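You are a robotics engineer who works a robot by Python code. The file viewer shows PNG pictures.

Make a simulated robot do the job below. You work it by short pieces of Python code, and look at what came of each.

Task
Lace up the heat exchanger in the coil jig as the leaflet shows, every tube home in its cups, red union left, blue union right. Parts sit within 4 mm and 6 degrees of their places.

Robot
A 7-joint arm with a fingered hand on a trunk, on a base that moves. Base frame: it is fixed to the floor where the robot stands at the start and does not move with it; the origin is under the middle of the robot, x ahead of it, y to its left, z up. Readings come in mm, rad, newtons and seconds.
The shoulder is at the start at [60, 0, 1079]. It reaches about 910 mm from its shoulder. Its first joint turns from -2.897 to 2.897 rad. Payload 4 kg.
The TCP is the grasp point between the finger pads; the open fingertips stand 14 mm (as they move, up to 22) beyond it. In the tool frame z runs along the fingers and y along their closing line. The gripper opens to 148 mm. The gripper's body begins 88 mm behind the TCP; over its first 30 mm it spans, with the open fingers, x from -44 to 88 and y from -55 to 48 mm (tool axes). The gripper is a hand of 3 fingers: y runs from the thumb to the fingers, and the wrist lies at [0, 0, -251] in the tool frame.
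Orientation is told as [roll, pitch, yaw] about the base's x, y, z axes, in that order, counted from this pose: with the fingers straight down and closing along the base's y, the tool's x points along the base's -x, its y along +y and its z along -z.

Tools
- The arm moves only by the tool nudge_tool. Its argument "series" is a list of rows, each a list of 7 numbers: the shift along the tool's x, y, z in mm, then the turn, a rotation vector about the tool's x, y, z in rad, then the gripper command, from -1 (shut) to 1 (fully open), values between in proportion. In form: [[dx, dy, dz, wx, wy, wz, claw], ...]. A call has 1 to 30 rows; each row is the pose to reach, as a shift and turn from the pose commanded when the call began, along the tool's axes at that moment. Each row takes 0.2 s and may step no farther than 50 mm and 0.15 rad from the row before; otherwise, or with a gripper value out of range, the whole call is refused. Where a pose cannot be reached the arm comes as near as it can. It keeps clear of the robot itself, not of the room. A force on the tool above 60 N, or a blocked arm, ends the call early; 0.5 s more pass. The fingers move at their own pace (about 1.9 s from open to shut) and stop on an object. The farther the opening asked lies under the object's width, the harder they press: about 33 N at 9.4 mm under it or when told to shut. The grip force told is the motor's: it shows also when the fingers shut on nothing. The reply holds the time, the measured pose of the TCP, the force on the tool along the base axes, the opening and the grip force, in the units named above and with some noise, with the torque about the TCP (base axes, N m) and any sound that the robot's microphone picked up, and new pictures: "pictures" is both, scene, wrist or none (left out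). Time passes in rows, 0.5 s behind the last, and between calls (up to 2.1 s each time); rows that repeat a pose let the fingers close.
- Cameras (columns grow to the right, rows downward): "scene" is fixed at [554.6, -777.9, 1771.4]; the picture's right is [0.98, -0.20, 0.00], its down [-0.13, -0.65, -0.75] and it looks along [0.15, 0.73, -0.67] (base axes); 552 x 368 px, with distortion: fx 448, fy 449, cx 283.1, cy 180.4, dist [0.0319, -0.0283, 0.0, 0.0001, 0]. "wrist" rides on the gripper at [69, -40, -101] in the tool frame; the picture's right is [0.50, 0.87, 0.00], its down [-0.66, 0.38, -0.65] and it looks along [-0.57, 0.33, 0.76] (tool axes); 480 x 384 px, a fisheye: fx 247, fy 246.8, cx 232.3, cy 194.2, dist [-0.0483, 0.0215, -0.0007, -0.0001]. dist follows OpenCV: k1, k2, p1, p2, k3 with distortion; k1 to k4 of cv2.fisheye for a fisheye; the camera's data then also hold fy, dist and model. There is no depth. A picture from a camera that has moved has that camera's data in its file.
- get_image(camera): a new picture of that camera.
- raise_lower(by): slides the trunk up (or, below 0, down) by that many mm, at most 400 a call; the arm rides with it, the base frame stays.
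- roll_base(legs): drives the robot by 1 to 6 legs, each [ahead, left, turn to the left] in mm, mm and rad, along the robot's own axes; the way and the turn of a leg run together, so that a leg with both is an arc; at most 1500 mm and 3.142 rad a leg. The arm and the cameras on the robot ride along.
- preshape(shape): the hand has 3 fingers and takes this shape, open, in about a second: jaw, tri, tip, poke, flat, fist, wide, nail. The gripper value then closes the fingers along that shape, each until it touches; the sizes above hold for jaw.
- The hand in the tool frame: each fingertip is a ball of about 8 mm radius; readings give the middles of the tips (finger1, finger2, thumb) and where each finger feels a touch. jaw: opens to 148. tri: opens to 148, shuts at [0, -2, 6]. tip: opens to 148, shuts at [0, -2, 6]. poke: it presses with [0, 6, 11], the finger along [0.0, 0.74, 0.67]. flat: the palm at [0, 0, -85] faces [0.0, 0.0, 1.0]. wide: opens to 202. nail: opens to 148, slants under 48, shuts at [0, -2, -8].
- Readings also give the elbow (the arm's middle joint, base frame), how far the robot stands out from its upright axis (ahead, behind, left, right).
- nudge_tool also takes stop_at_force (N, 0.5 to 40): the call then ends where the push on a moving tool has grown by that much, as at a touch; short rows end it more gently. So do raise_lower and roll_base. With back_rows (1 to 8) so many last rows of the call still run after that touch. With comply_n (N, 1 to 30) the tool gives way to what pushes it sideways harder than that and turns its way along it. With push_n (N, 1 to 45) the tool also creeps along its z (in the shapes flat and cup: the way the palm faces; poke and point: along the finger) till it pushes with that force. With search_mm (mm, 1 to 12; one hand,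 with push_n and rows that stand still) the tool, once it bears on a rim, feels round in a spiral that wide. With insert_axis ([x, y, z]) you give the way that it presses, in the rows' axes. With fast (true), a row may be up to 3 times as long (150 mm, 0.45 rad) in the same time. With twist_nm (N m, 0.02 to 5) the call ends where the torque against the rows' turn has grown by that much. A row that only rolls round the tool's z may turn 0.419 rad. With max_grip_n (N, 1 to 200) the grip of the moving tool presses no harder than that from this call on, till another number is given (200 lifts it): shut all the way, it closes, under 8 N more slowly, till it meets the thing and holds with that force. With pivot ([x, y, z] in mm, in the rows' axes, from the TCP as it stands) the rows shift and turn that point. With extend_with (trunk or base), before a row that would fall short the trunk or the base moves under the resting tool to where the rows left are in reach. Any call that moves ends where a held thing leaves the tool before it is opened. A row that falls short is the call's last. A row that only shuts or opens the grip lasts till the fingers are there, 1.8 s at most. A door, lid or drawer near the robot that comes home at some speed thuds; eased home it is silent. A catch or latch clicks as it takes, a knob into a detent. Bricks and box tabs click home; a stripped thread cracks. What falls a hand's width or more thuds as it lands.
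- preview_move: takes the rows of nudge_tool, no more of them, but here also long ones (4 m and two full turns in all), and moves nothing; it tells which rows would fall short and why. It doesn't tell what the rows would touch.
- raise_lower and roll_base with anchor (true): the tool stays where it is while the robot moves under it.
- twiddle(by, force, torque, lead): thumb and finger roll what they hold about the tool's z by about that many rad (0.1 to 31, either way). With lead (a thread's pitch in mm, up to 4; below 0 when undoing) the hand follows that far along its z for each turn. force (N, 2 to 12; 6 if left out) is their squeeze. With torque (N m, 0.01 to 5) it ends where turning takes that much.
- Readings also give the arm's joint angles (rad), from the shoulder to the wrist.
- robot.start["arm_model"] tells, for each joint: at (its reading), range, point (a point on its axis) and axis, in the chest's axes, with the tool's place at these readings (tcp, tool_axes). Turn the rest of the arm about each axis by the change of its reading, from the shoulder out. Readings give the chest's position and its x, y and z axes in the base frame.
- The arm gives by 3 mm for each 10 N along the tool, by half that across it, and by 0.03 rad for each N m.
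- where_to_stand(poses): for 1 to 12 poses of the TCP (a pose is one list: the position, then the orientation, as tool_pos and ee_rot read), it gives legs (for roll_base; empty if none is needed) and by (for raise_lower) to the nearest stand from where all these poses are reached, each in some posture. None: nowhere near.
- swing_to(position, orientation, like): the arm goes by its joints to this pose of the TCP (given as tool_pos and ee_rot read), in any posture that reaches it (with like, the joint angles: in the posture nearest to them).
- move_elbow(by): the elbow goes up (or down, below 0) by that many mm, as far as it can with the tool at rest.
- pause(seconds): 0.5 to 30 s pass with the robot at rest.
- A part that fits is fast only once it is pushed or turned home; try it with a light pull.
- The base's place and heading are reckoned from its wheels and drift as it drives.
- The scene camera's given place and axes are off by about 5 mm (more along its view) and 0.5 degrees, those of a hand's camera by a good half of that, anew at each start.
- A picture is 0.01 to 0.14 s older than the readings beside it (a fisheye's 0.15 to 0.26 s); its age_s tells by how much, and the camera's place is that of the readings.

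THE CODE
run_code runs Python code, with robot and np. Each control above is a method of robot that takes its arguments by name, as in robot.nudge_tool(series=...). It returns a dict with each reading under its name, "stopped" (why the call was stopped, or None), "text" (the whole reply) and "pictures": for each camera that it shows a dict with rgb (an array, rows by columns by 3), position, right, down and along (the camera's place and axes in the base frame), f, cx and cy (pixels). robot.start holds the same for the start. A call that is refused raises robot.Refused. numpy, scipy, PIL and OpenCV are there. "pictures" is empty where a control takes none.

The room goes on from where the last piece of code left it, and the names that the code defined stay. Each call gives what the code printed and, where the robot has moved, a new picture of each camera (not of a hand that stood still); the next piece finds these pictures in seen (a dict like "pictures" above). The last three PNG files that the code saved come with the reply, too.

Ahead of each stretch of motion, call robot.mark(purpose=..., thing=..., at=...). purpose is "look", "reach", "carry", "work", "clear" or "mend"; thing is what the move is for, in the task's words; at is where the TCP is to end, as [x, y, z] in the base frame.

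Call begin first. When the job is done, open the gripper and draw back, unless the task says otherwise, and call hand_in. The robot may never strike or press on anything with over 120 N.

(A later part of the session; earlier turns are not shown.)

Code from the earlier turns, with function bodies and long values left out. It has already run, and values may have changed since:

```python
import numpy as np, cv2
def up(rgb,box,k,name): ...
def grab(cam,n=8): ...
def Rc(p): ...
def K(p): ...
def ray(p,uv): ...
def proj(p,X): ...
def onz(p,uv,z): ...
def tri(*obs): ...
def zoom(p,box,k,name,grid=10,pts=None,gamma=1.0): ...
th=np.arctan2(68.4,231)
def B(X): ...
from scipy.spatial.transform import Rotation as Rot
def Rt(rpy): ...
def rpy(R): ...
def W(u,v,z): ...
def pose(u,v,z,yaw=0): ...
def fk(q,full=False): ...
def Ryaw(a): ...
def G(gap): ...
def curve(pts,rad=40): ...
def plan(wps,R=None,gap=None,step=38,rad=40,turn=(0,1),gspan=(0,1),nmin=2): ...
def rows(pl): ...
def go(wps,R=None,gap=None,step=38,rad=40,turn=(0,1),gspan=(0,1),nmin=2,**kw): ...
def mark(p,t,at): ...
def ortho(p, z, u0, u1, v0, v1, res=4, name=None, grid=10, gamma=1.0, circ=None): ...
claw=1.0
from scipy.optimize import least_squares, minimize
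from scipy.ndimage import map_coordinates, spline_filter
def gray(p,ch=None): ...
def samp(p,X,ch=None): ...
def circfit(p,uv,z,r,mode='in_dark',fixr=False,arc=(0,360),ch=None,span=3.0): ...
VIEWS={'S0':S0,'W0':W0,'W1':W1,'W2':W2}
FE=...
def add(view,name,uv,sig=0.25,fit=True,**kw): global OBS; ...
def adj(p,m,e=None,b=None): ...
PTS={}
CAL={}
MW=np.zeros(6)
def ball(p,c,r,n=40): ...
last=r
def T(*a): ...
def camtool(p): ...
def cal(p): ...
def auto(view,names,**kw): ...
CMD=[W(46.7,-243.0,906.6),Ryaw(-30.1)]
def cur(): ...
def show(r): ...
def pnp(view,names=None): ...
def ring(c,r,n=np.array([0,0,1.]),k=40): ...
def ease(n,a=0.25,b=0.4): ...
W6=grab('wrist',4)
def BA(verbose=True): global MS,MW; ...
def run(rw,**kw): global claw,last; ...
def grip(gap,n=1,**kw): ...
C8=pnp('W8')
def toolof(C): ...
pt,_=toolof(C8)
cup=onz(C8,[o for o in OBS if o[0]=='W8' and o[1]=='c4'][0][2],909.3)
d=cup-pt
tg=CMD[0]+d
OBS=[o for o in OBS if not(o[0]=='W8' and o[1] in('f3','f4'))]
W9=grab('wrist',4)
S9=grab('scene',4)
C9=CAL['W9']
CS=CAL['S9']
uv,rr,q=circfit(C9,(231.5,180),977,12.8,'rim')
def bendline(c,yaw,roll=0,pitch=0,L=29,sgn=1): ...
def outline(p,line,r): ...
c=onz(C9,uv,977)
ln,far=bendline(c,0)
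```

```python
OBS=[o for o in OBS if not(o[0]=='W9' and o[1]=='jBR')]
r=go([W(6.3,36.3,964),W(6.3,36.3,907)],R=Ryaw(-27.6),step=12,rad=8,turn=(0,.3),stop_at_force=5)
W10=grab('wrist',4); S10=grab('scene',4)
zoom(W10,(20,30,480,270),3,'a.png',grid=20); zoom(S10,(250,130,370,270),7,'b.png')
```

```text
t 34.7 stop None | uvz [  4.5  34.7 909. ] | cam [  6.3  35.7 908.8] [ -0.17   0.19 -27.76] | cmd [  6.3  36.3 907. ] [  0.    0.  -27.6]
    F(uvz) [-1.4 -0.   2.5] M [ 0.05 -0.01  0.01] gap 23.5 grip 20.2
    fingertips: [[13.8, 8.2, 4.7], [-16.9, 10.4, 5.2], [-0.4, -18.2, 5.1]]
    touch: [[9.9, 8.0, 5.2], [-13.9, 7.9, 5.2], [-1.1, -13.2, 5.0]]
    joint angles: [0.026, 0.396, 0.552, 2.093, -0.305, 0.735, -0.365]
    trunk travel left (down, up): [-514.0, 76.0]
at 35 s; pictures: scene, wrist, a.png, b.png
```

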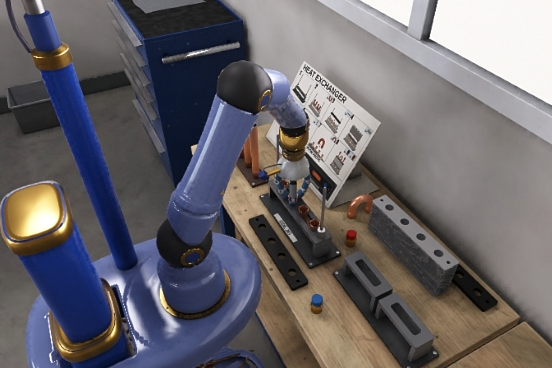

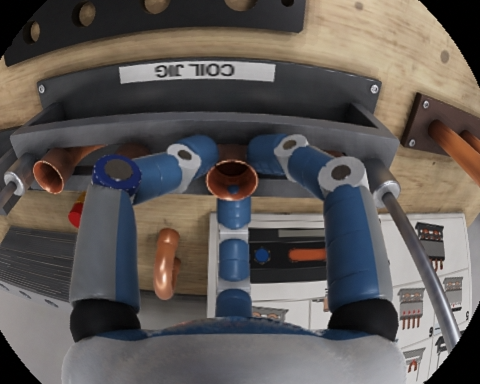

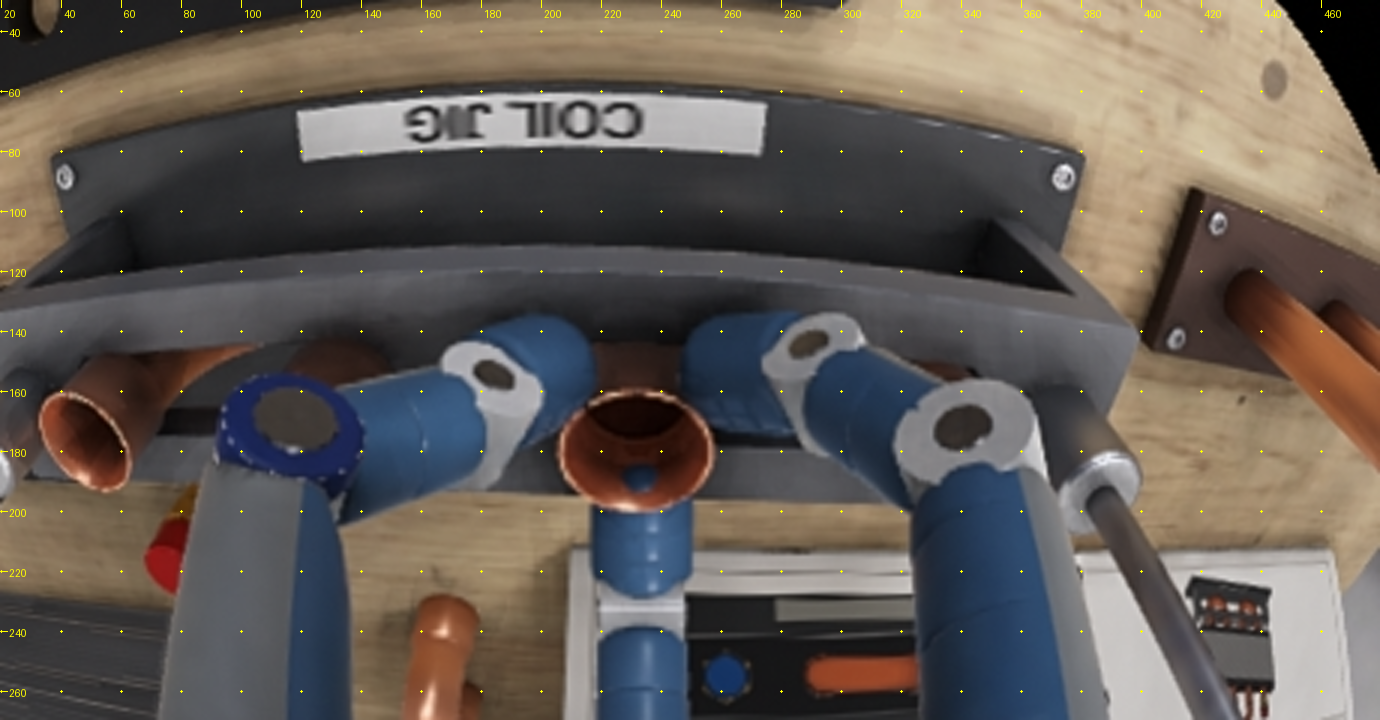

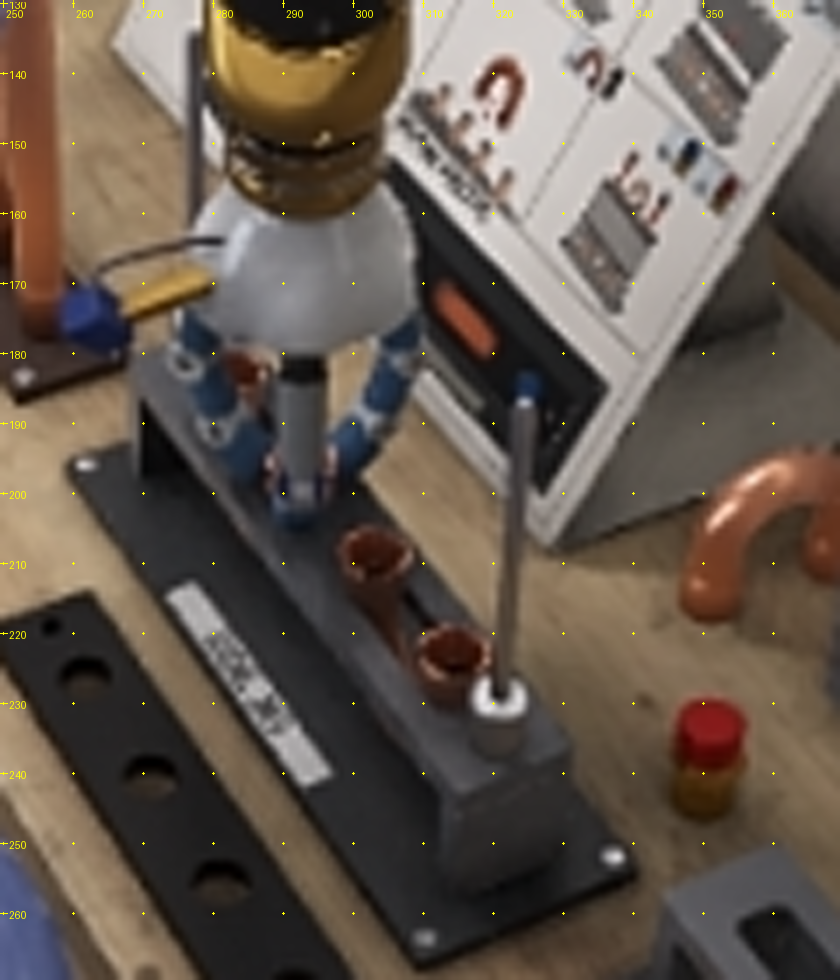

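```python
VIEWS['W10']=W10
auto('W10',['jFL','jFR','tFR','tBR'])
FE['knot2']=(818,4,'in_dark'); FE['knot3']=(818,2.5,'in_dark'); FE['knot1']=(818,4,'in_dark')
add('S0','knot2',(235,187.2),.4); add('W6','knot2',(438.5,64.5)); add('W9','knot2',(406,36)); add('W10','knot2',(444.3,56)); add('W0','knot2',(300,211.8),.5)
add('S0','knot1',(270.7,268.8),.4); add('W1','knot1',(310.8,79.7)); add('W0','knot1',(198.7,182.7),.5)
FE['pL']=FE['pR']=(828,4,'in_dark')
add('S0','pL',(256.7,219),.4); add('S0','pR',(297.6,280.6),.4); add('W1','pL',(350.2,130.6)); add('W1','pR',(277,77.3)); add('W6','pL',(336,20),.4); add('W6','pR',(95,15),.4); add('W9','pR',(50.3,36.5),.4)
zoom(W6,(70,0,370,70),4,'a.png',gamma=0.5); zoom(W9,(30,0,330,70),4,'b.png',gamma=0.5); zoom(W10,(0,0,330,80),4,'c.png',gamma=0.5)
```

```text
W10 jFL [374.18  88.7 ] d [1.2 1.3] r 3.9 q 9.1
W10 jFR [41.11 88.62] d [-0.4  0.4] r 4.0 q 8.2
W10 tFR [425.71 104.16] d [1.2 1.4] r 4.0 q 7.8
W10 tBR [411.81 142.59] d [0.8 0.9] r 4.0 q 7.1
S0 knot2 [234.94 187.3 ] d [-0.1  0.1] r 6.3 q 4.9
W6 knot2 [437.29  62.66] d [-1.2 -1.8] r 3.9 q 2.4
W9 knot2 [407.83  35.09] d [ 1.8 -0.9] r 4.1 q 2.2
W10 knot2 [442.73  53.26] d [-1.6 -2.7] r 3.6 q 2.2
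W0 knot2 [300.34 211.61] d [ 0.3 -0.2] r 5.1 q 3.8
S0 knot1 [270.6  269.04] d [-0.1  0.2] r 4.9 q 6.1
W1 knot1 [310.85  79.81] d [0.  0.1] r 4.5 q 4.3
W0 knot1 [198.79 182.68] d [ 0.1 -0. ] r 4.4 q 4.6
S0 pL [256.8  219.08] d [0.1 0.1] r 3.9 q 4.1
S0 pR [297.47 280.54] d [-0.1 -0.1] r 3.6 q 4.9
W1 pL [350.28 130.67] d [0.1 0.1] r 3.7 q 3.7
W1 pR [276.97  77.37] d [-0.   0.1] r 3.7 q 3.6
W6 pL [335.72  19.6 ] d [-0.3 -0.4] r 4.3 q 6.8
W6 pR [95.68 11.29] d [ 0.7 -3.7] r 4.1 q 3.3
W9 pR [50.46 36.84] d [0.2 0.3] r 4.4 q 3.7
at 35 s; pictures: a.png, b.png, c.png
```

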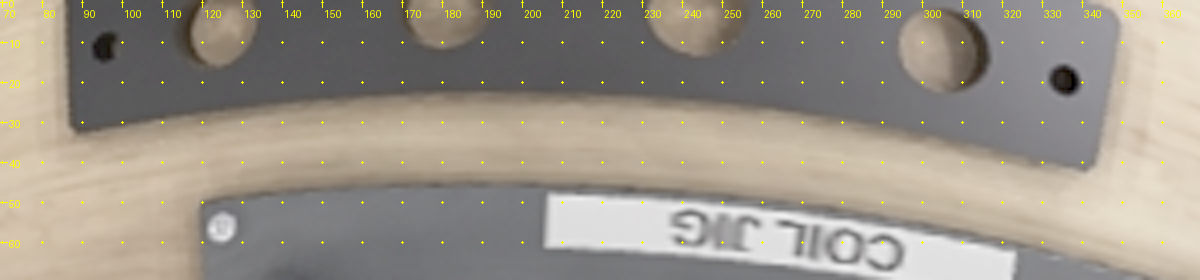

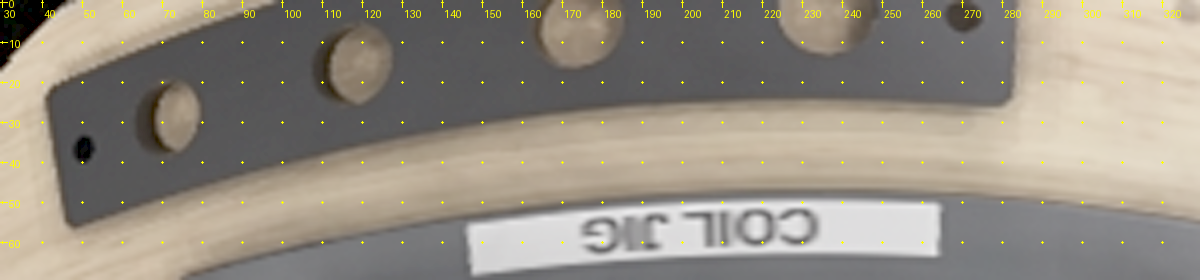

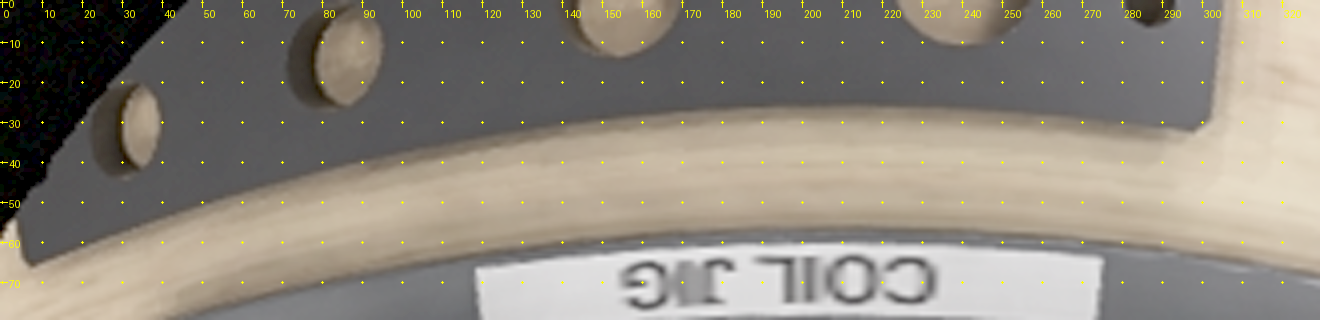

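```python
FE['knot2']=(818,6,'in_dark')
add('W6','knot2',(438.5,64.5)); add('W9','knot2',(406,36)); add('W10','knot2',(444.3,56))
BA(['knot1','knot2','pL','pR','colL','colR','jFL','jFR'])
zp=(PTS['pL'][2]+PTS['pR'][2])/2
I1=ortho(CAL['W10'],zp,-125,-30,-200,-40,7,'',gamma=0.5); I2=ortho(CAL['W7'],zp,-125,-30,-60,100,7,'',gamma=0.5)
I1.save('a.png'); I2.save('b.png')
ortho(CAL['W1'],zp,-125,-30,-200,100,4,'c.png',gamma=0.5)
print(B(CAL['W10']['position']),B(CAL['W7']['position']),zp)
```

```text
W6 knot2 [438.51  64.6 ] d [0.  0.1] r 6.8 q 4.9
W9 knot2 [405.73  35.94] d [-0.3 -0.1] r 6.8 q 4.7
W10 knot2 [444.37  56.33] d [0.1 0.3] r 6.9 q 4.4
wrist [-0.06  1.75  0.19] [-0.15 -0.07  0.07] sd [0.28 1.74 1.68] [0.13 0.1  0.1 ] scene [ 2.2  0.8 -6.8] [ 0.46  0.06 -0.12]
view shifts {'W3': [0.2, -0.6, 0.6], 'W4': [-0.0, 0.9, 0.3], 'W5': [-0.2, -0.6, -3.4], 'W6': [0.5, 0.2, 2.0], 'W7': [0.2, 0.9, -0.3], 'W8': [0.1, -0.2, 0.1], 'W9': [-0.4, -0.2, -0.1], 'W10': [-0.0, -0.4, -0.4]}
colL [  6.1 125.7 916. ] [1.9 1.1 1.8] W1:0.3 W6:0.0 S0:0.3 W9:0.1 W7:0.0
colR [   5.4 -117.4  916.2] [1.8 0.7 1.6] S0:0.2 W1:0.3 W2:0.1 W3:0.0 W4:0.0 W5:0.1 W6:0.1 W9:0.2 W7:0.2
jFL [-35.6 150.6 829.6] [2.  1.3 2.1] S0:0.4 W1:0.4 W0:0.3 W6:0.0 W9:0.0 W7:0.0 W10:0.1
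jFR [ -36.  -142.3  828.7] [1.8 0.8 1.6] S0:0.1 W1:0.2 W0:0.1 W2:0.2 W3:0.1 W4:0.0 W5:0.1 W6:0.1 W9:0.1 W7:0.2 W10:0.1
knot1 [-133.5 -101.9  818.3] [1.9 1.3 2.6] S0:0.1 W1:0.0 W0:0.3
knot2 [-89.7 236.4 817.7] [2.1 1.8 2.4] S0:0.3 W0:0.4 W6:0.1 W9:0.1 W10:0.0
pL [-92.1  67.5 831.6] [2.  1.3 2.6] S0:0.3 W1:0.0 W6:0.3
pR [ -93.  -174.8  829.5] [1.8 0.9 1.7] S0:0.3 W1:0.2 W6:0.2 W9:0.2
[ -71.8   32.2 1010.4] [ -71.6  -32.1 1009.9] 830.5341262505295
at 35 s; pictures: a.png, b.png, c.png
```

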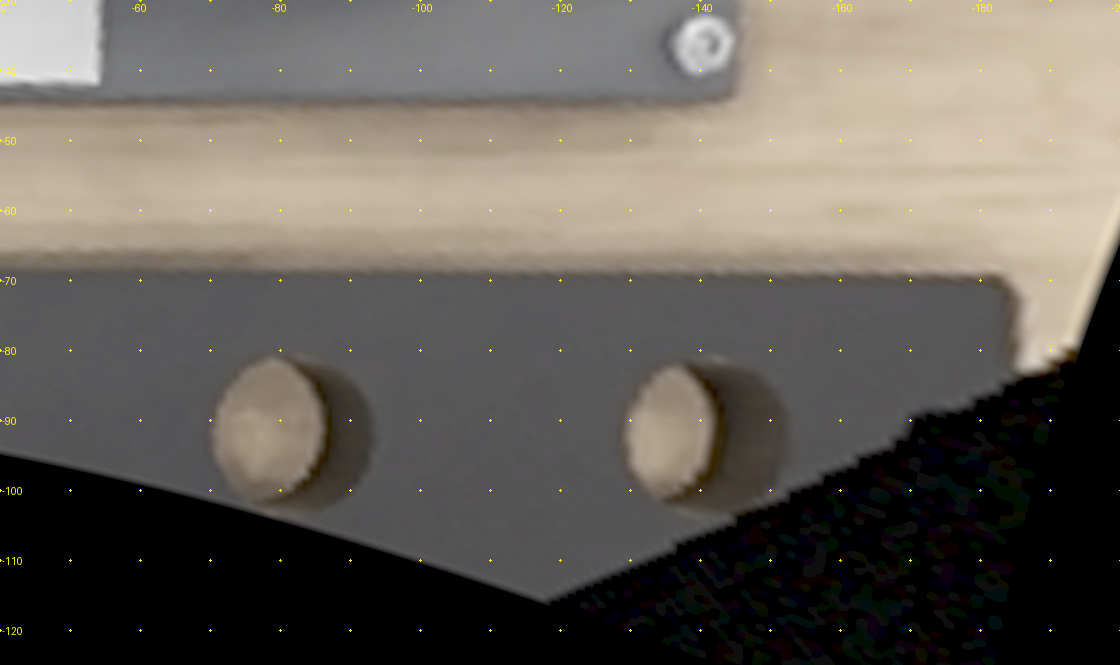

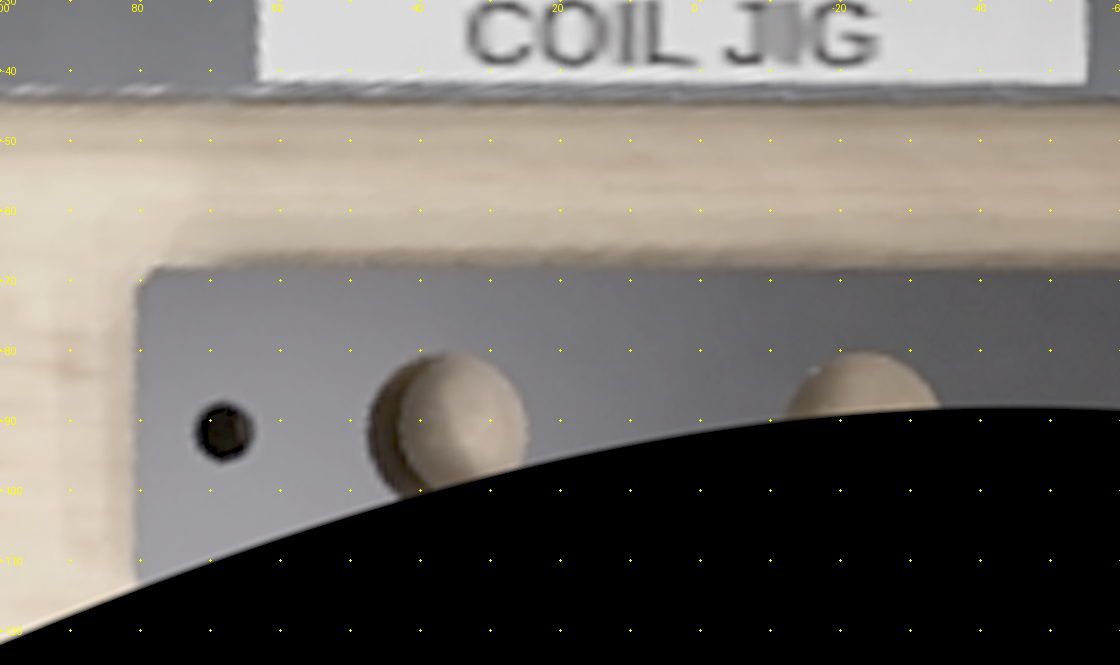

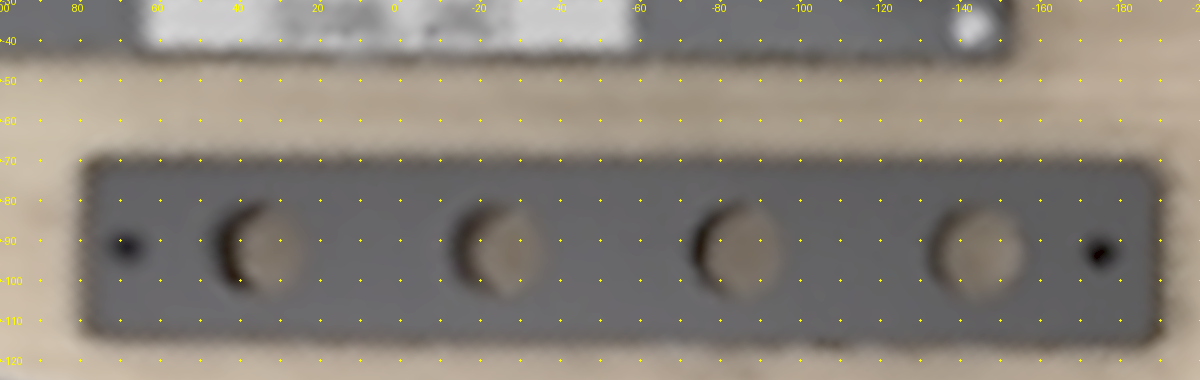

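```python
mark('clear','second bend with cups',W(6.3,36.3,950))
run([[0,0,-1.5,0,0,0,claw],[0,0,-1.5,0,0,0,G(42)]][1:]+[[0,0,-1.5,0,0,0,G(42)]]*2)
pl=plan([W(6.3,36.3,965),W(-82.2,-53.7,950),W(-82.2,-53.7,865)],R=Ryaw(-90.2),gap=88,step=35,rad=[25,40],turn=(0.15,0.8),gspan=(0.15,0.6))
print(len(pl)); print(robot.preview_move(series=rows(pl+[(W(-82.2,-53.7,833),pl[-1][1],pl[-1][2])]))['text'])
```

```text
t 35.8 stop None | uvz [  6.4  35.3 908.4] | cam [  6.9  35.9 908.8] [ -0.29   0.25 -27.72] | cmd [  6.3  36.3 908.5] [  0.    0.  -27.6]
    F(uvz) [-0.   0.2 -0.5] M [0.01 0.04 0.03] gap 43.3 grip 0.1
    mean force: [-0.88, 0.05, 0.86]
    fingertips: [[25.0, 15.4, 4.8], [-24.9, 14.6, 5.4], [0.7, -28.7, 4.6]]
    joint angles: [0.026, 0.398, 0.552, 2.089, -0.307, 0.735, -0.365]
    trunk travel left (down, up): [-514.0, 76.0]
18
every row is in reach
fingertips at the last pose, as now bent (base frame): [[715.0, 29.0, 830.0], [729.0, -19.0, 830.0], [681.0, -6.0, 830.0]]
at 36 s; pictures: scene, wrist
```

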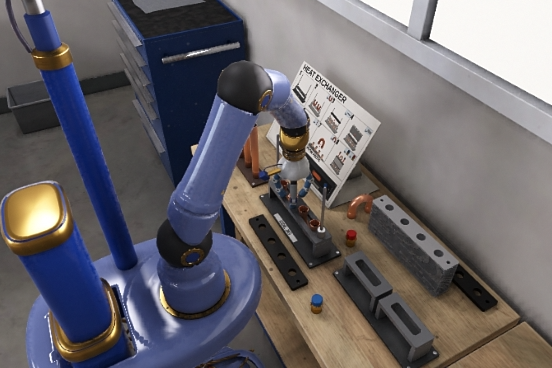

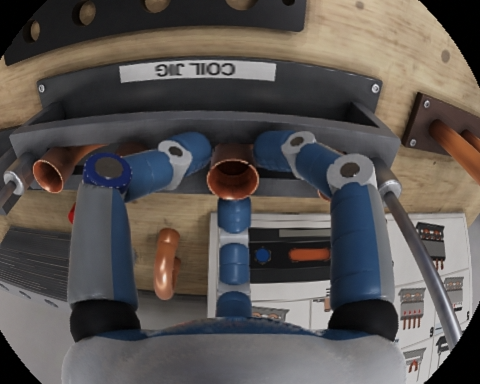

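```python
mark('reach','lower end plate',W(-82.2,-53.7,834))
run(rows(pl))
W11=grab('wrist',4); VIEWS['W11']=W11; S11=grab('scene',4); VIEWS['S11']=S11
zoom(W11,(0,0,480,340),3,'a.png',grid=20,gamma=0.7); zoom(S11,(220,150,350,300),7,'b.png')
```

```text
t 39.7 stop None | uvz [-82.6 -54.5 867.1] | cam [-81.7 -54.  867.2] [-4.30e-01  5.00e-02 -9.03e+01] | cmd [-82.2 -53.7 865. ] [  0.    0.  -90.2]
    F(uvz) [ 0.2 -0.2 -0.1] M [0.   0.01 0.02] gap 87.7 grip 0.1
    fingertips: [[44.9, 25.1, 5.8], [-44.9, 25.6, 6.2], [-0.5, -52.4, 6.1]]
    joint angles: [0.073, 0.239, 0.382, 2.51, -0.211, 0.424, 0.497]
    trunk travel left (down, up): [-514.0, 76.0]
at 40 s; pictures: scene, wrist, a.png, b.png
```

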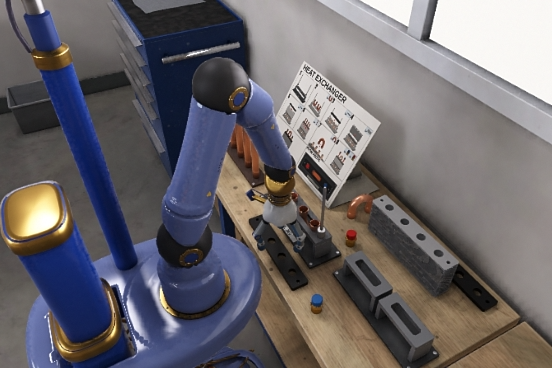

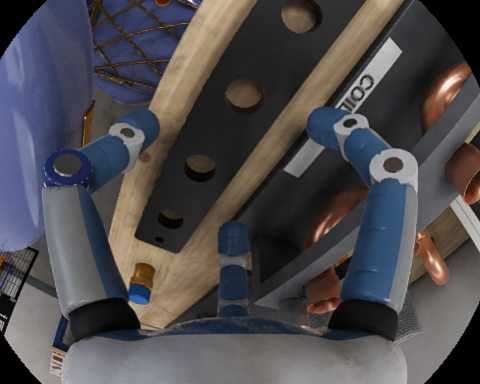

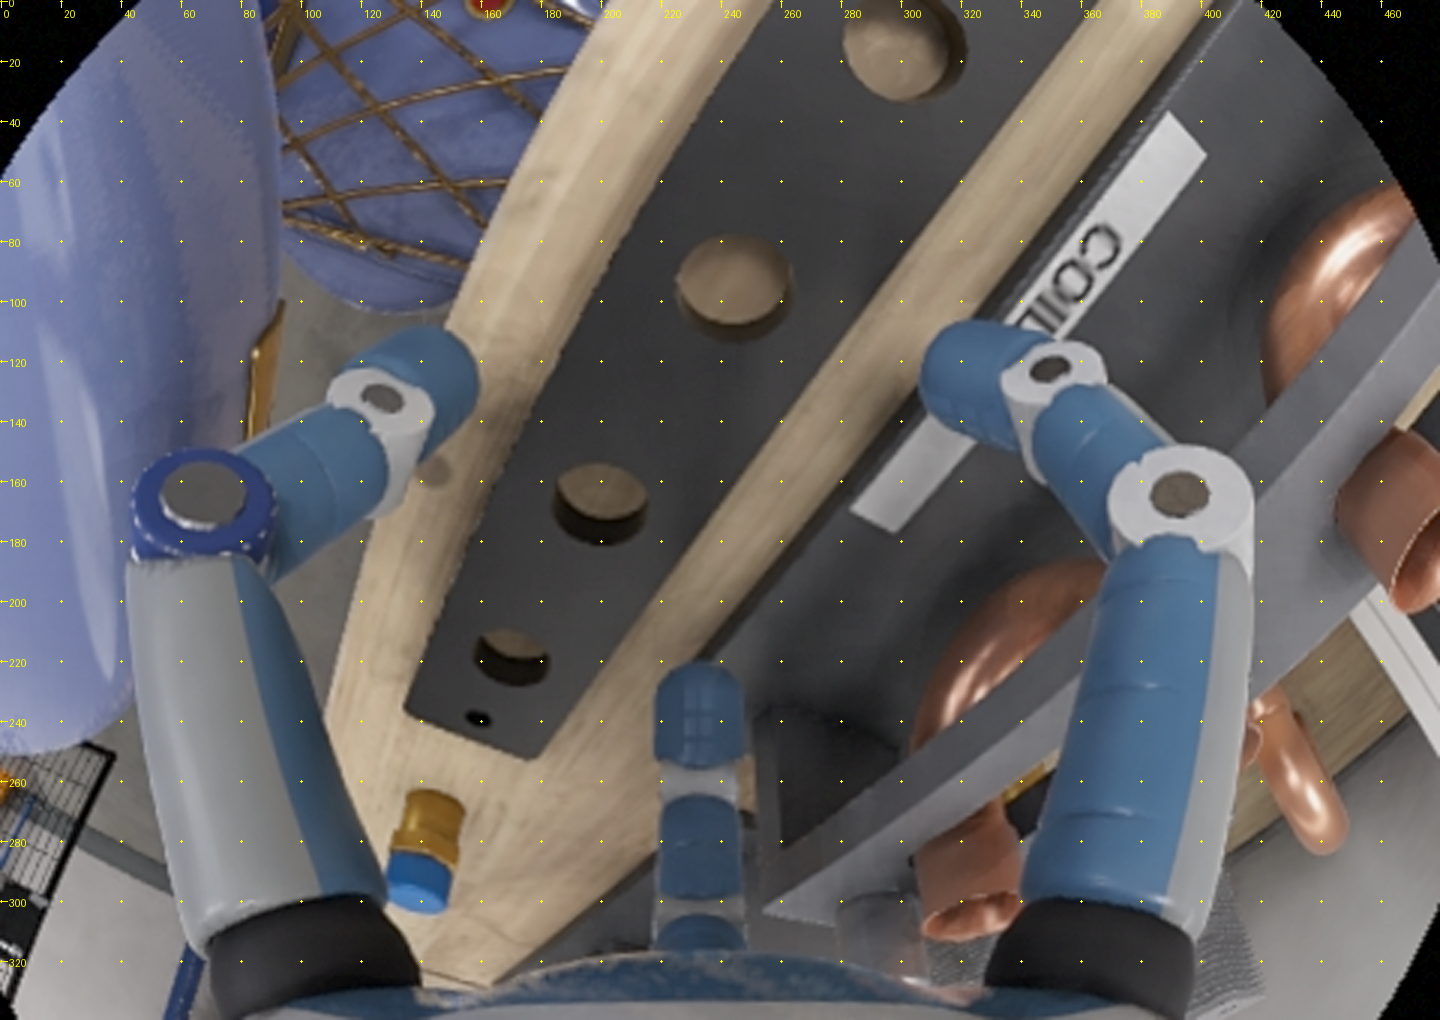

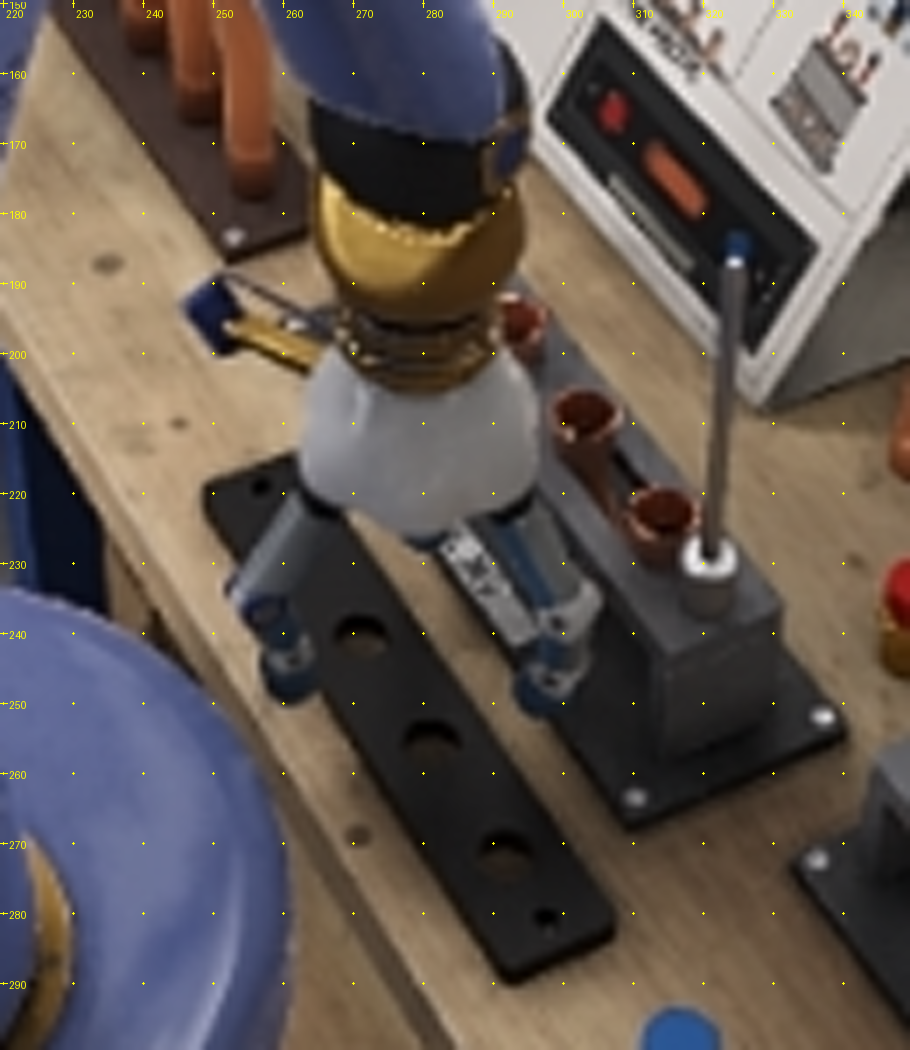

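```python
def addc(view,name,uv,w=3,sig=0.3):
    g=cv2.cvtColor(VIEWS[view]['rgb'],cv2.COLOR_RGB2GRAY).astype(np.float32)
    c=cv2.cornerSubPix(g,np.array([[uv]],np.float32),(w,w),(-1,-1),(3,50,1e-3))[0,0].astype(float)
    if np.linalg.norm(c-uv)>1.2: print('corner off',view,name,c-uv); c=np.array(uv,float)
    add(view,name,c,sig,False)
LB={'W7':[(197.5,59.5),(197.5,77.5),(351.5,76.5),(349,92.5)],'W11':[(283,169.3),(297.3,177),(389,37),(402,51.7)],'W6':[(206,48),(205.7,61),(323.3,62.7),(321.5,74.3)],'W9':[(146.5,55),(147.5,68),(264.5,50.3),(264.3,63.3)],'W10':[(118.5,66.3),(120.3,83),(275,63.7),(273.7,81)]}
for v,L in LB.items():
    for n,uv in zip(['lFR','lBR','lFL','lBL'],L): addc(v,n,uv)
FE['pR']=(830,4,'in_dark'); FE['knot1']=(818,4.5,'in_dark')
add('W11','pR',(159,239)); add('W11','knot1',(144,157),.5); add('W11','k4',(323,304.5),.5)
FE['p1']=FE['p2']=FE['p3']=FE['p4']=(830,11.3,'any')
add('W11','p2',(244.5,95.7)); add('W11','p3',(200,167.5)); add('W11','p4',(170.3,218.5)); add('W11','p1',(301.5,14.5))
add('W10','p3',(83.5,13.5)); add('W10','p4',(31,32)); add('W6','p1',(305.5,12.3)); add('W9','p3',(117.5,15.5)); add('W9','p4',(71,29))
BA(['knot1','knot2','pL','pR','p1','p3','p4','colL','colR','lFR','lBL','k4'])
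print(B(toolof(CAL['W11'])[0]))
ortho(CAL['W11'],830,-135,-30,-200,80,4,'a.png',gamma=0.6)
```

```text
W11 pR [158.97 239.14] d [-0.   0.1] r 4.2 q 3.1
W11 knot1 [143.46 156.23] d [-0.5 -0.8] r 5.1 q 2.6
W11 k4 [326.08 304.94] d [3.1 0.4] r 12.6 q 1.1
W11 p2 [244.05  91.17] d [-0.4 -4.5] r 10.3 q 2.4
W11 p3 [199.51 168.43] d [-0.5  0.9] r 11.4 q 2.5
W11 p4 [170.   219.52] d [-0.3  1. ] r 11.3 q 2.2
W11 p1 [301.84  14.48] d [ 0.3 -0. ] r 11.5 q 2.8
W10 p3 [82.78 13.51] d [-0.7  0. ] r 11.3 q 2.6
W10 p4 [30.27 31.5 ] d [-0.7 -0.5] r 11.5 q 3.0
W6 p1 [305.84  12.08] d [ 0.3 -0.2] r 11.4 q 4.7
W9 p3 [117.45  15.77] d [-0.   0.3] r 11.2 q 2.4
W9 p4 [71.31 29.23] d [0.3 0.2] r 10.9 q 3.0
wrist [-0.12  1.79  0.16] [-0.12 -0.04  0.07] sd [0.28 1.32 1.37] [0.11 0.1  0.1 ] scene [ 2.5  1.  -7.5] [ 0.47  0.03 -0.11]
view shifts {'W4': [-0.2, 0.8, 0.3], 'W5': [-0.2, -0.6, -3.3], 'W6': [0.3, 0.3, 1.9], 'W7': [-0.1, 0.9, -0.4], 'W8': [0.1, -0.2, 0.1], 'W9': [-0.6, 0.0, -0.0], 'W10': [-0.2, -0.3, -0.4], 'W11': [-0.1, -1.1, -1.2]}
colL [  5.8 125.9 916.1] [1.1 0.9 1.8] W1:0.3 W6:0.0 S0:0.3 W9:0.1 W7:0.1
colR [   5.1 -117.2  916.1] [1.  0.5 1.6] S0:0.2 W1:0.3 W2:0.2 W3:0.0 W4:0.1 W5:0.1 W6:0.1 W9:0.2 W7:0.3
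k4 [  5.8 -84.7 909.2] [1.1 0.5 1.6] W9:0.1 S9:0.1 W11:0.2
knot1 [-133.5 -101.4  817.5] [1.1 0.7 1.7] S0:0.1 W1:0.1 W0:0.3 W11:0.3
knot2 [-90.1 236.6 817.9] [1.3 1.6 2.3] S0:0.2 W0:0.4 W6:0.1 W9:0.1 W10:0.0
lBL [-27.6  64.1 828.7] [1.1 0.6 1.8] W7:0.2 W11:0.2 W6:0.2 W9:0.1 W10:0.2
lFR [-41.8 -55.2 827.5] [1.1 0.5 1.8] W7:0.2 W11:0.1 W6:0.2 W9:0.3 W10:0.1
p1 [-92.3  36.7 830.2] [1.  0.6 2.2] W11:0.1 W6:0.2
p3 [-92.9 -82.6 829.4] [1.  0.7 1.9] W11:0.1 W10:0.1 W9:0.1
p4 [ -93.3 -142.   829.7] [1.1 1.1 1.9] W11:0.1 W10:0.2 W9:0.3
pL [-92.3  67.8 831.5] [1.2 1.1 2.6] S0:0.3 W1:0.1 W6:0.2
pR [ -93.5 -174.6  829.2] [1.1 0.6 1.6] S0:0.3 W1:0.0 W6:0.4 W9:0.2 W11:0.1
[-81.9 -55.3 866.1]
at 40 s; pictures: a.png
```

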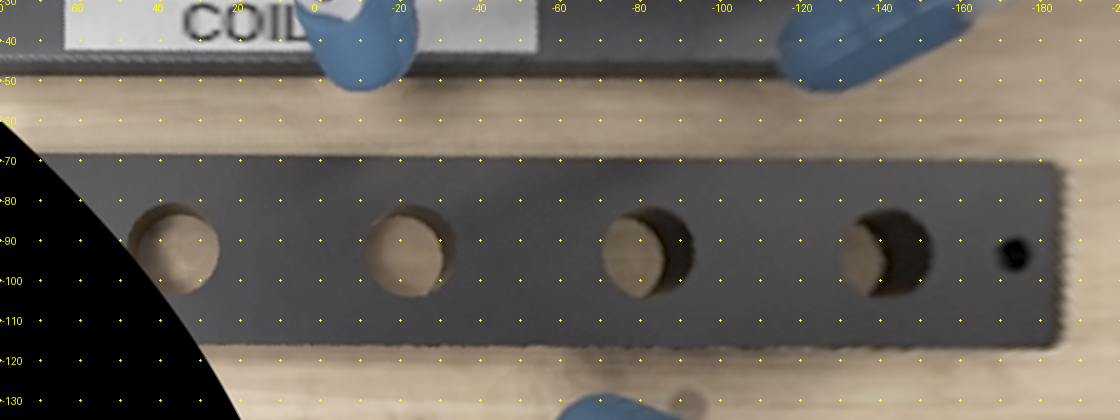

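```python
OBS=[o for o in OBS if not(o[0]=='W11' and o[1] in('p2','k4'))]
r=go([W(-82.6,-52.3,830)],R=Rt([0.004,0.001,th+np.radians(-90.2)]),step=8,stop_at_force=3)
```

```text
t 41.9 stop stopped in row 7: the force on the tool changed by as much as was asked; the commanded pose now lies on the row's line, as far along as the tool got | uvz [-84.2 -53.7 834.8] | cam [-82.8 -53.3 834.9] [-3.000e-02 -0.000e+00 -9.013e+01] | cmd [-82.5 -52.5 834.9] [ 2.00e-01  5.00e-02 -9.02e+01]
    F(uvz) [-1.  -0.6  1. ] M [ 0.04 -0.03  0.01] gap 87.6 grip 0.0
    fingertips: [[44.9, 25.1, 5.8], [-44.9, 25.6, 6.2], [-0.5, -52.4, 6.1]]
    touch: [[47.3, 26.3, 15.1], -, -]
    joint angles: [-0.031, 0.34, 0.283, 2.527, -0.328, 0.3, 0.62]
    trunk travel left (down, up): [-514.0, 76.0]
    stopped in row 7: the force on the tool changed by as much as was asked; the commanded pose now lies on the row's line, as far along as the tool got
at 42 s; pictures: scene, wrist
```

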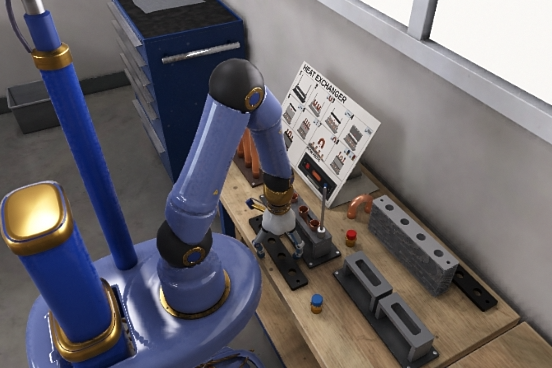

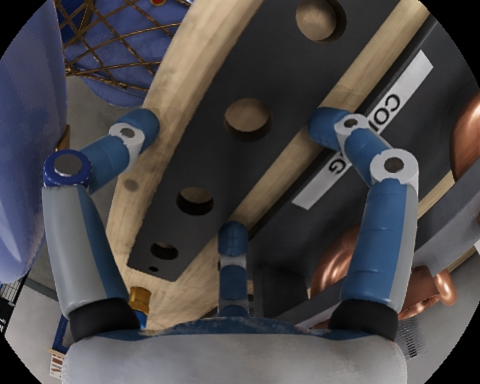

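```python
r=run([[0,0,1.5,0,0,0,G(80)]]+[[0,0,1.5,0,0,0,-1]]*5,max_grip_n=25)
W12=grab('wrist',4); VIEWS['W12']=W12
zoom(W12,(60,0,420,300),3,'a.png',grid=20,gamma=0.7)
```

```text
t 43.6 stop None | uvz [-85.2 -53.7 833.9] | cam [-82.5 -53.9 833.9] [-1.70e-01 -6.00e-02 -9.02e+01] | cmd [-82.5 -52.5 833.4] [ 2.00e-01  5.00e-02 -9.02e+01]
    F(uvz) [-0.2 -0.3  1. ] M [0.01 0.07 0.  ] gap 53.9 grip 24.6
    mean force: [-0.5, -0.5, 0.78]
    fingertips: [[13.2, 18.1, 1.3], [-12.2, 17.7, -0.1], [0.0, -40.1, 5.0]]
    touch: [[12.8, 11.9, 1.6], [-11.8, 12.4, 2.6], [-0.1, -35.2, 4.9]]
    joint angles: [-0.035, 0.346, 0.279, 2.524, -0.33, 0.302, 0.621]
    trunk travel left (down, up): [-514.0, 76.0]
at 44 s; pictures: scene, wrist, a.png
```

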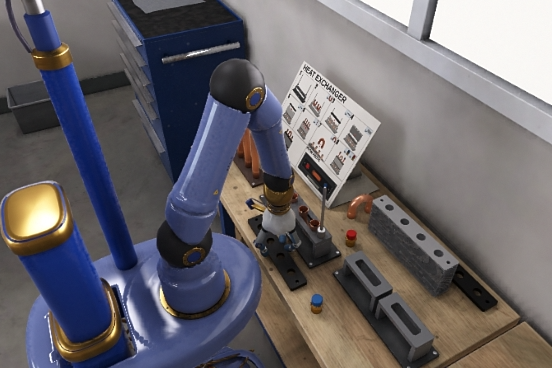

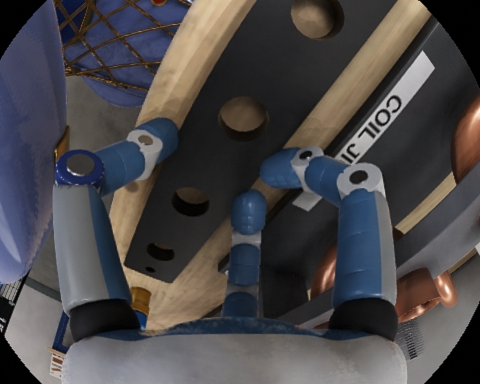

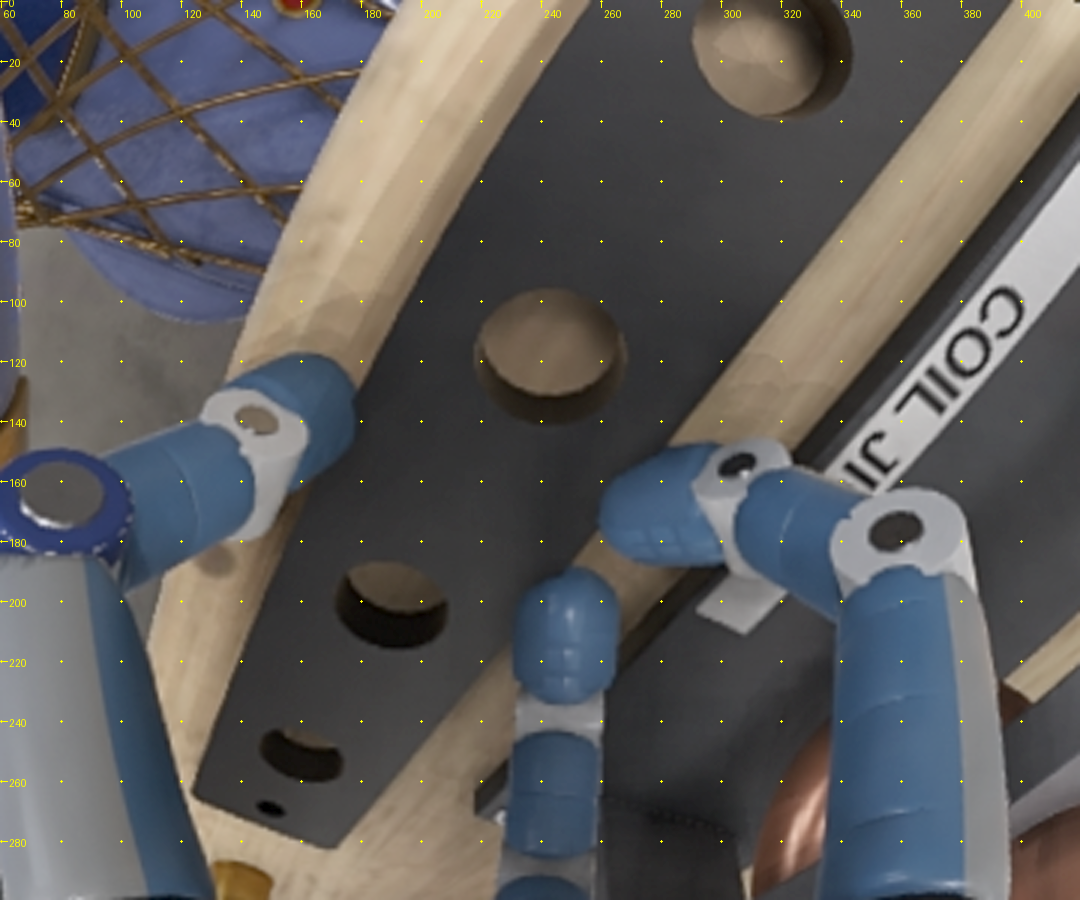

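```python
# model of a plate's top face: x across, y along, origin in the middle of the top
PW=23.7; PLn=134.0; PH=[90,30,-30,-90]; PS=121.7
def plate_model(w=PW,l=PLn,rb=11.3,rs=4.1,holes=(0,1,2,3),small=(-1,1),edges=True):
    P_=[];N=[];K_=[]
    t=np.linspace(0,2*np.pi,36,endpoint=False); E=np.c_[np.cos(t),np.sin(t),0*t]
    for i in holes: P_.append([0,PH[i],0]+rb*E); N.append(-E); K_+=['h%d'%i]*36
    for s_ in small: P_.append([0,s_*PS,0]+rs*E[::2]); N.append(-E[::2]); K_+=['s%d'%s_]*18
    if edges:
        y=np.arange(-l+6,l-5,4.); x=np.arange(-w+5,w-4,3.)
        for s_ in(-1,1):
            P_.append(np.c_[s_*w+0*y,y,0*y]); N.append(np.tile([s_,0,0.],(len(y),1))); K_+=['e%d'%s_]*len(y)
            P_.append(np.c_[x,s_*l+0*x,0*x]); N.append(np.tile([0,s_,0.],(len(x),1))); K_+=['n%d'%s_]*len(x)
    return np.concatenate(P_),np.concatenate(N),np.array(K_)
def Rb(x): return Rot.from_rotvec([0,0,th]).as_matrix()@Rot.from_euler('xyz',np.radians(x[3:6])).as_matrix()
def place(x,P_): return W(*x[:3])+P_@Rb(x).T
def skin(p):
    a=cv2.GaussianBlur(p['rgb'],(0,0),0.7).astype(float); m=(a[...,2]>a[...,0]*1.35+8)
    return cv2.dilate(m.astype(np.uint8),np.ones((5,5),np.uint8))>0
def edgefit(views,x0,model,rng=(6,4,2.5,2),prior=(5,5,5,5,5,5),name=None,thr=2.0,masks=None):
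    P_,N,K_=model; x=np.array(x0,float); x0=x.copy()
    for rg in rng:
        meas_=[]
        for vi,p in enumerate(views):
            if 'glog' not in p: p['glog']=spline_filter(40*np.log(p['rgb'].astype(float).mean(2)+12),3)
            uv=proj(p,place(x,P_)); n=proj(p,place(x,P_+0.3*N))-uv
            tg=proj(p,place(x,P_+0.3*np.cross(N,[0,0,1.])))-uv; tg/=np.linalg.norm(tg,axis=1,keepdims=True); n2=np.c_[-tg[:,1],tg[:,0]]; n=n2*np.sign((n2*n).sum(1,keepdims=True))
            h,w_=p['rgb'].shape[:2]; ok=(uv[:,0]>4)&(uv[:,0]<w_-5)&(uv[:,1]>4)&(uv[:,1]<h-5)
            if p['model']=='fisheye': ok&=np.hypot(uv[:,0]-p['cx'],uv[:,1]-p['cy'])<245
            iu=np.clip(uv.round().astype(int),0,[w_-1,h-1]); ok&=~skin(p)[iu[:,1],iu[:,0]]
            if masks is not None and masks[vi] is not None: ok&=masks[vi](uv,K_)
            s=np.arange(-rg-1,rg+1.01,.25); q=uv[:,None]+n[:,None]*s[None,:,None]
            g=map_coordinates(p['glog'],[q[...,1],q[...,0]],order=3,prefilter=False,mode='nearest'); d=np.abs(g[:,4:]-g[:,:-4]); sc=s[2:-2]
            j=np.argmax(d*np.exp(-(sc/rg)**2*0.7),1); i=np.arange(len(j))
            for _ in range(3): j=np.clip(j+(d[i,np.minimum(j+1,d.shape[1]-1)]>d[i,j])-(d[i,np.maximum(j-1,0)]>d[i,j]).astype(int),0,d.shape[1]-1)
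            ok&=(d[i,j]>thr)&(j>0)&(j<d.shape[1]-1)
            meas_.append((p,ok,uv+n*sc[j][:,None],n))
        f=lambda x: np.r_[np.concatenate([((proj(p,place(x,P_[ok]))-m[ok])*n[ok]).sum(1)/.4 for p,ok,m,n in meas_]),(x-x0)/np.array(prior)]
        res=least_squares(f,x,loss='cauchy',f_scale=1.0); x=res.x
    rr=f(x)[:-6]*.4; print('pose',x.round(2),'n',[int(m[1].sum()) for m in meas_],'med',np.median(np.abs(rr)).round(2),'sd',np.sqrt(np.diag(np.linalg.inv(res.jac.T@res.jac))).round(2))
    if name:
        for (p,ok,m,n),nm in zip(meas_,name):
            uv=proj(p,place(x,P_[ok])); h,w_=p['rgb'].shape[:2]; b=(max(0,int(uv[:,0].min())-15),max(0,int(uv[:,1].min())-15),min(w_,int(uv[:,0].max())+15),min(h,int(uv[:,1].max())+15))
            zoom(p,b,max(2,int(1000/max(b[2]-b[0],b[3]-b[1]))),nm,grid=20,pts=uv,gamma=0.7)
    return x
PM=plate_model()
x11=edgefit([CAL['W11']],[-92.8,-53,829.7,0,0,-0.3],PM,name=['a.png'])
C12=cal(W12)
x12=edgefit([C12],[-95,-53,830,0,0,-0.3],PM,name=['b.png'])
mark('carry','lower end plate',W(16,4.4,932))
p0=CMD[0].copy()
r=go([p0+[0,0,25]],step=8)
W13=grab('wrist',4); S13=grab('scene',4)
```

```text
pose [-9.2910e+01 -5.2950e+01  8.2922e+02  1.0000e-01 -2.0800e+00 -3.7000e-01] n [273] med 0.25 sd [0.05 0.1  0.17 0.08 0.47 0.03]
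pose [-9.4870e+01 -5.2950e+01  8.3096e+02  1.7000e-01 -3.3600e+00 -2.8000e-01] n [251] med 0.24 sd [0.04 0.09 0.11 0.05 0.36 0.03]
t 45.1 stop None | uvz [-83.3 -52.2 858.2] | cam [-82.9 -53.1 857.9] [ 2.000e-02 -7.000e-02 -9.024e+01] | cmd [-82.5 -52.5 858.4] [ 2.00e-01  5.00e-02 -9.02e+01]
    F(uvz) [-0.7  1.1 -1.9] M [ 0.   -0.03 -0.01] gap 53.5 grip 24.8
    fingertips: [[13.2, 18.1, 1.3], [-12.2, 17.7, -0.1], [0.0, -40.1, 5.0]]
    touch: [[12.1, 12.1, 3.1], [-12.0, 11.6, 2.8], [0.4, -34.8, 5.3]]
    joint angles: [0.035, 0.26, 0.353, 2.522, -0.248, 0.386, 0.543]
    trunk travel left (down, up): [-514.0, 76.0]
at 45 s; pictures: scene, wrist, a.png, b.png
```

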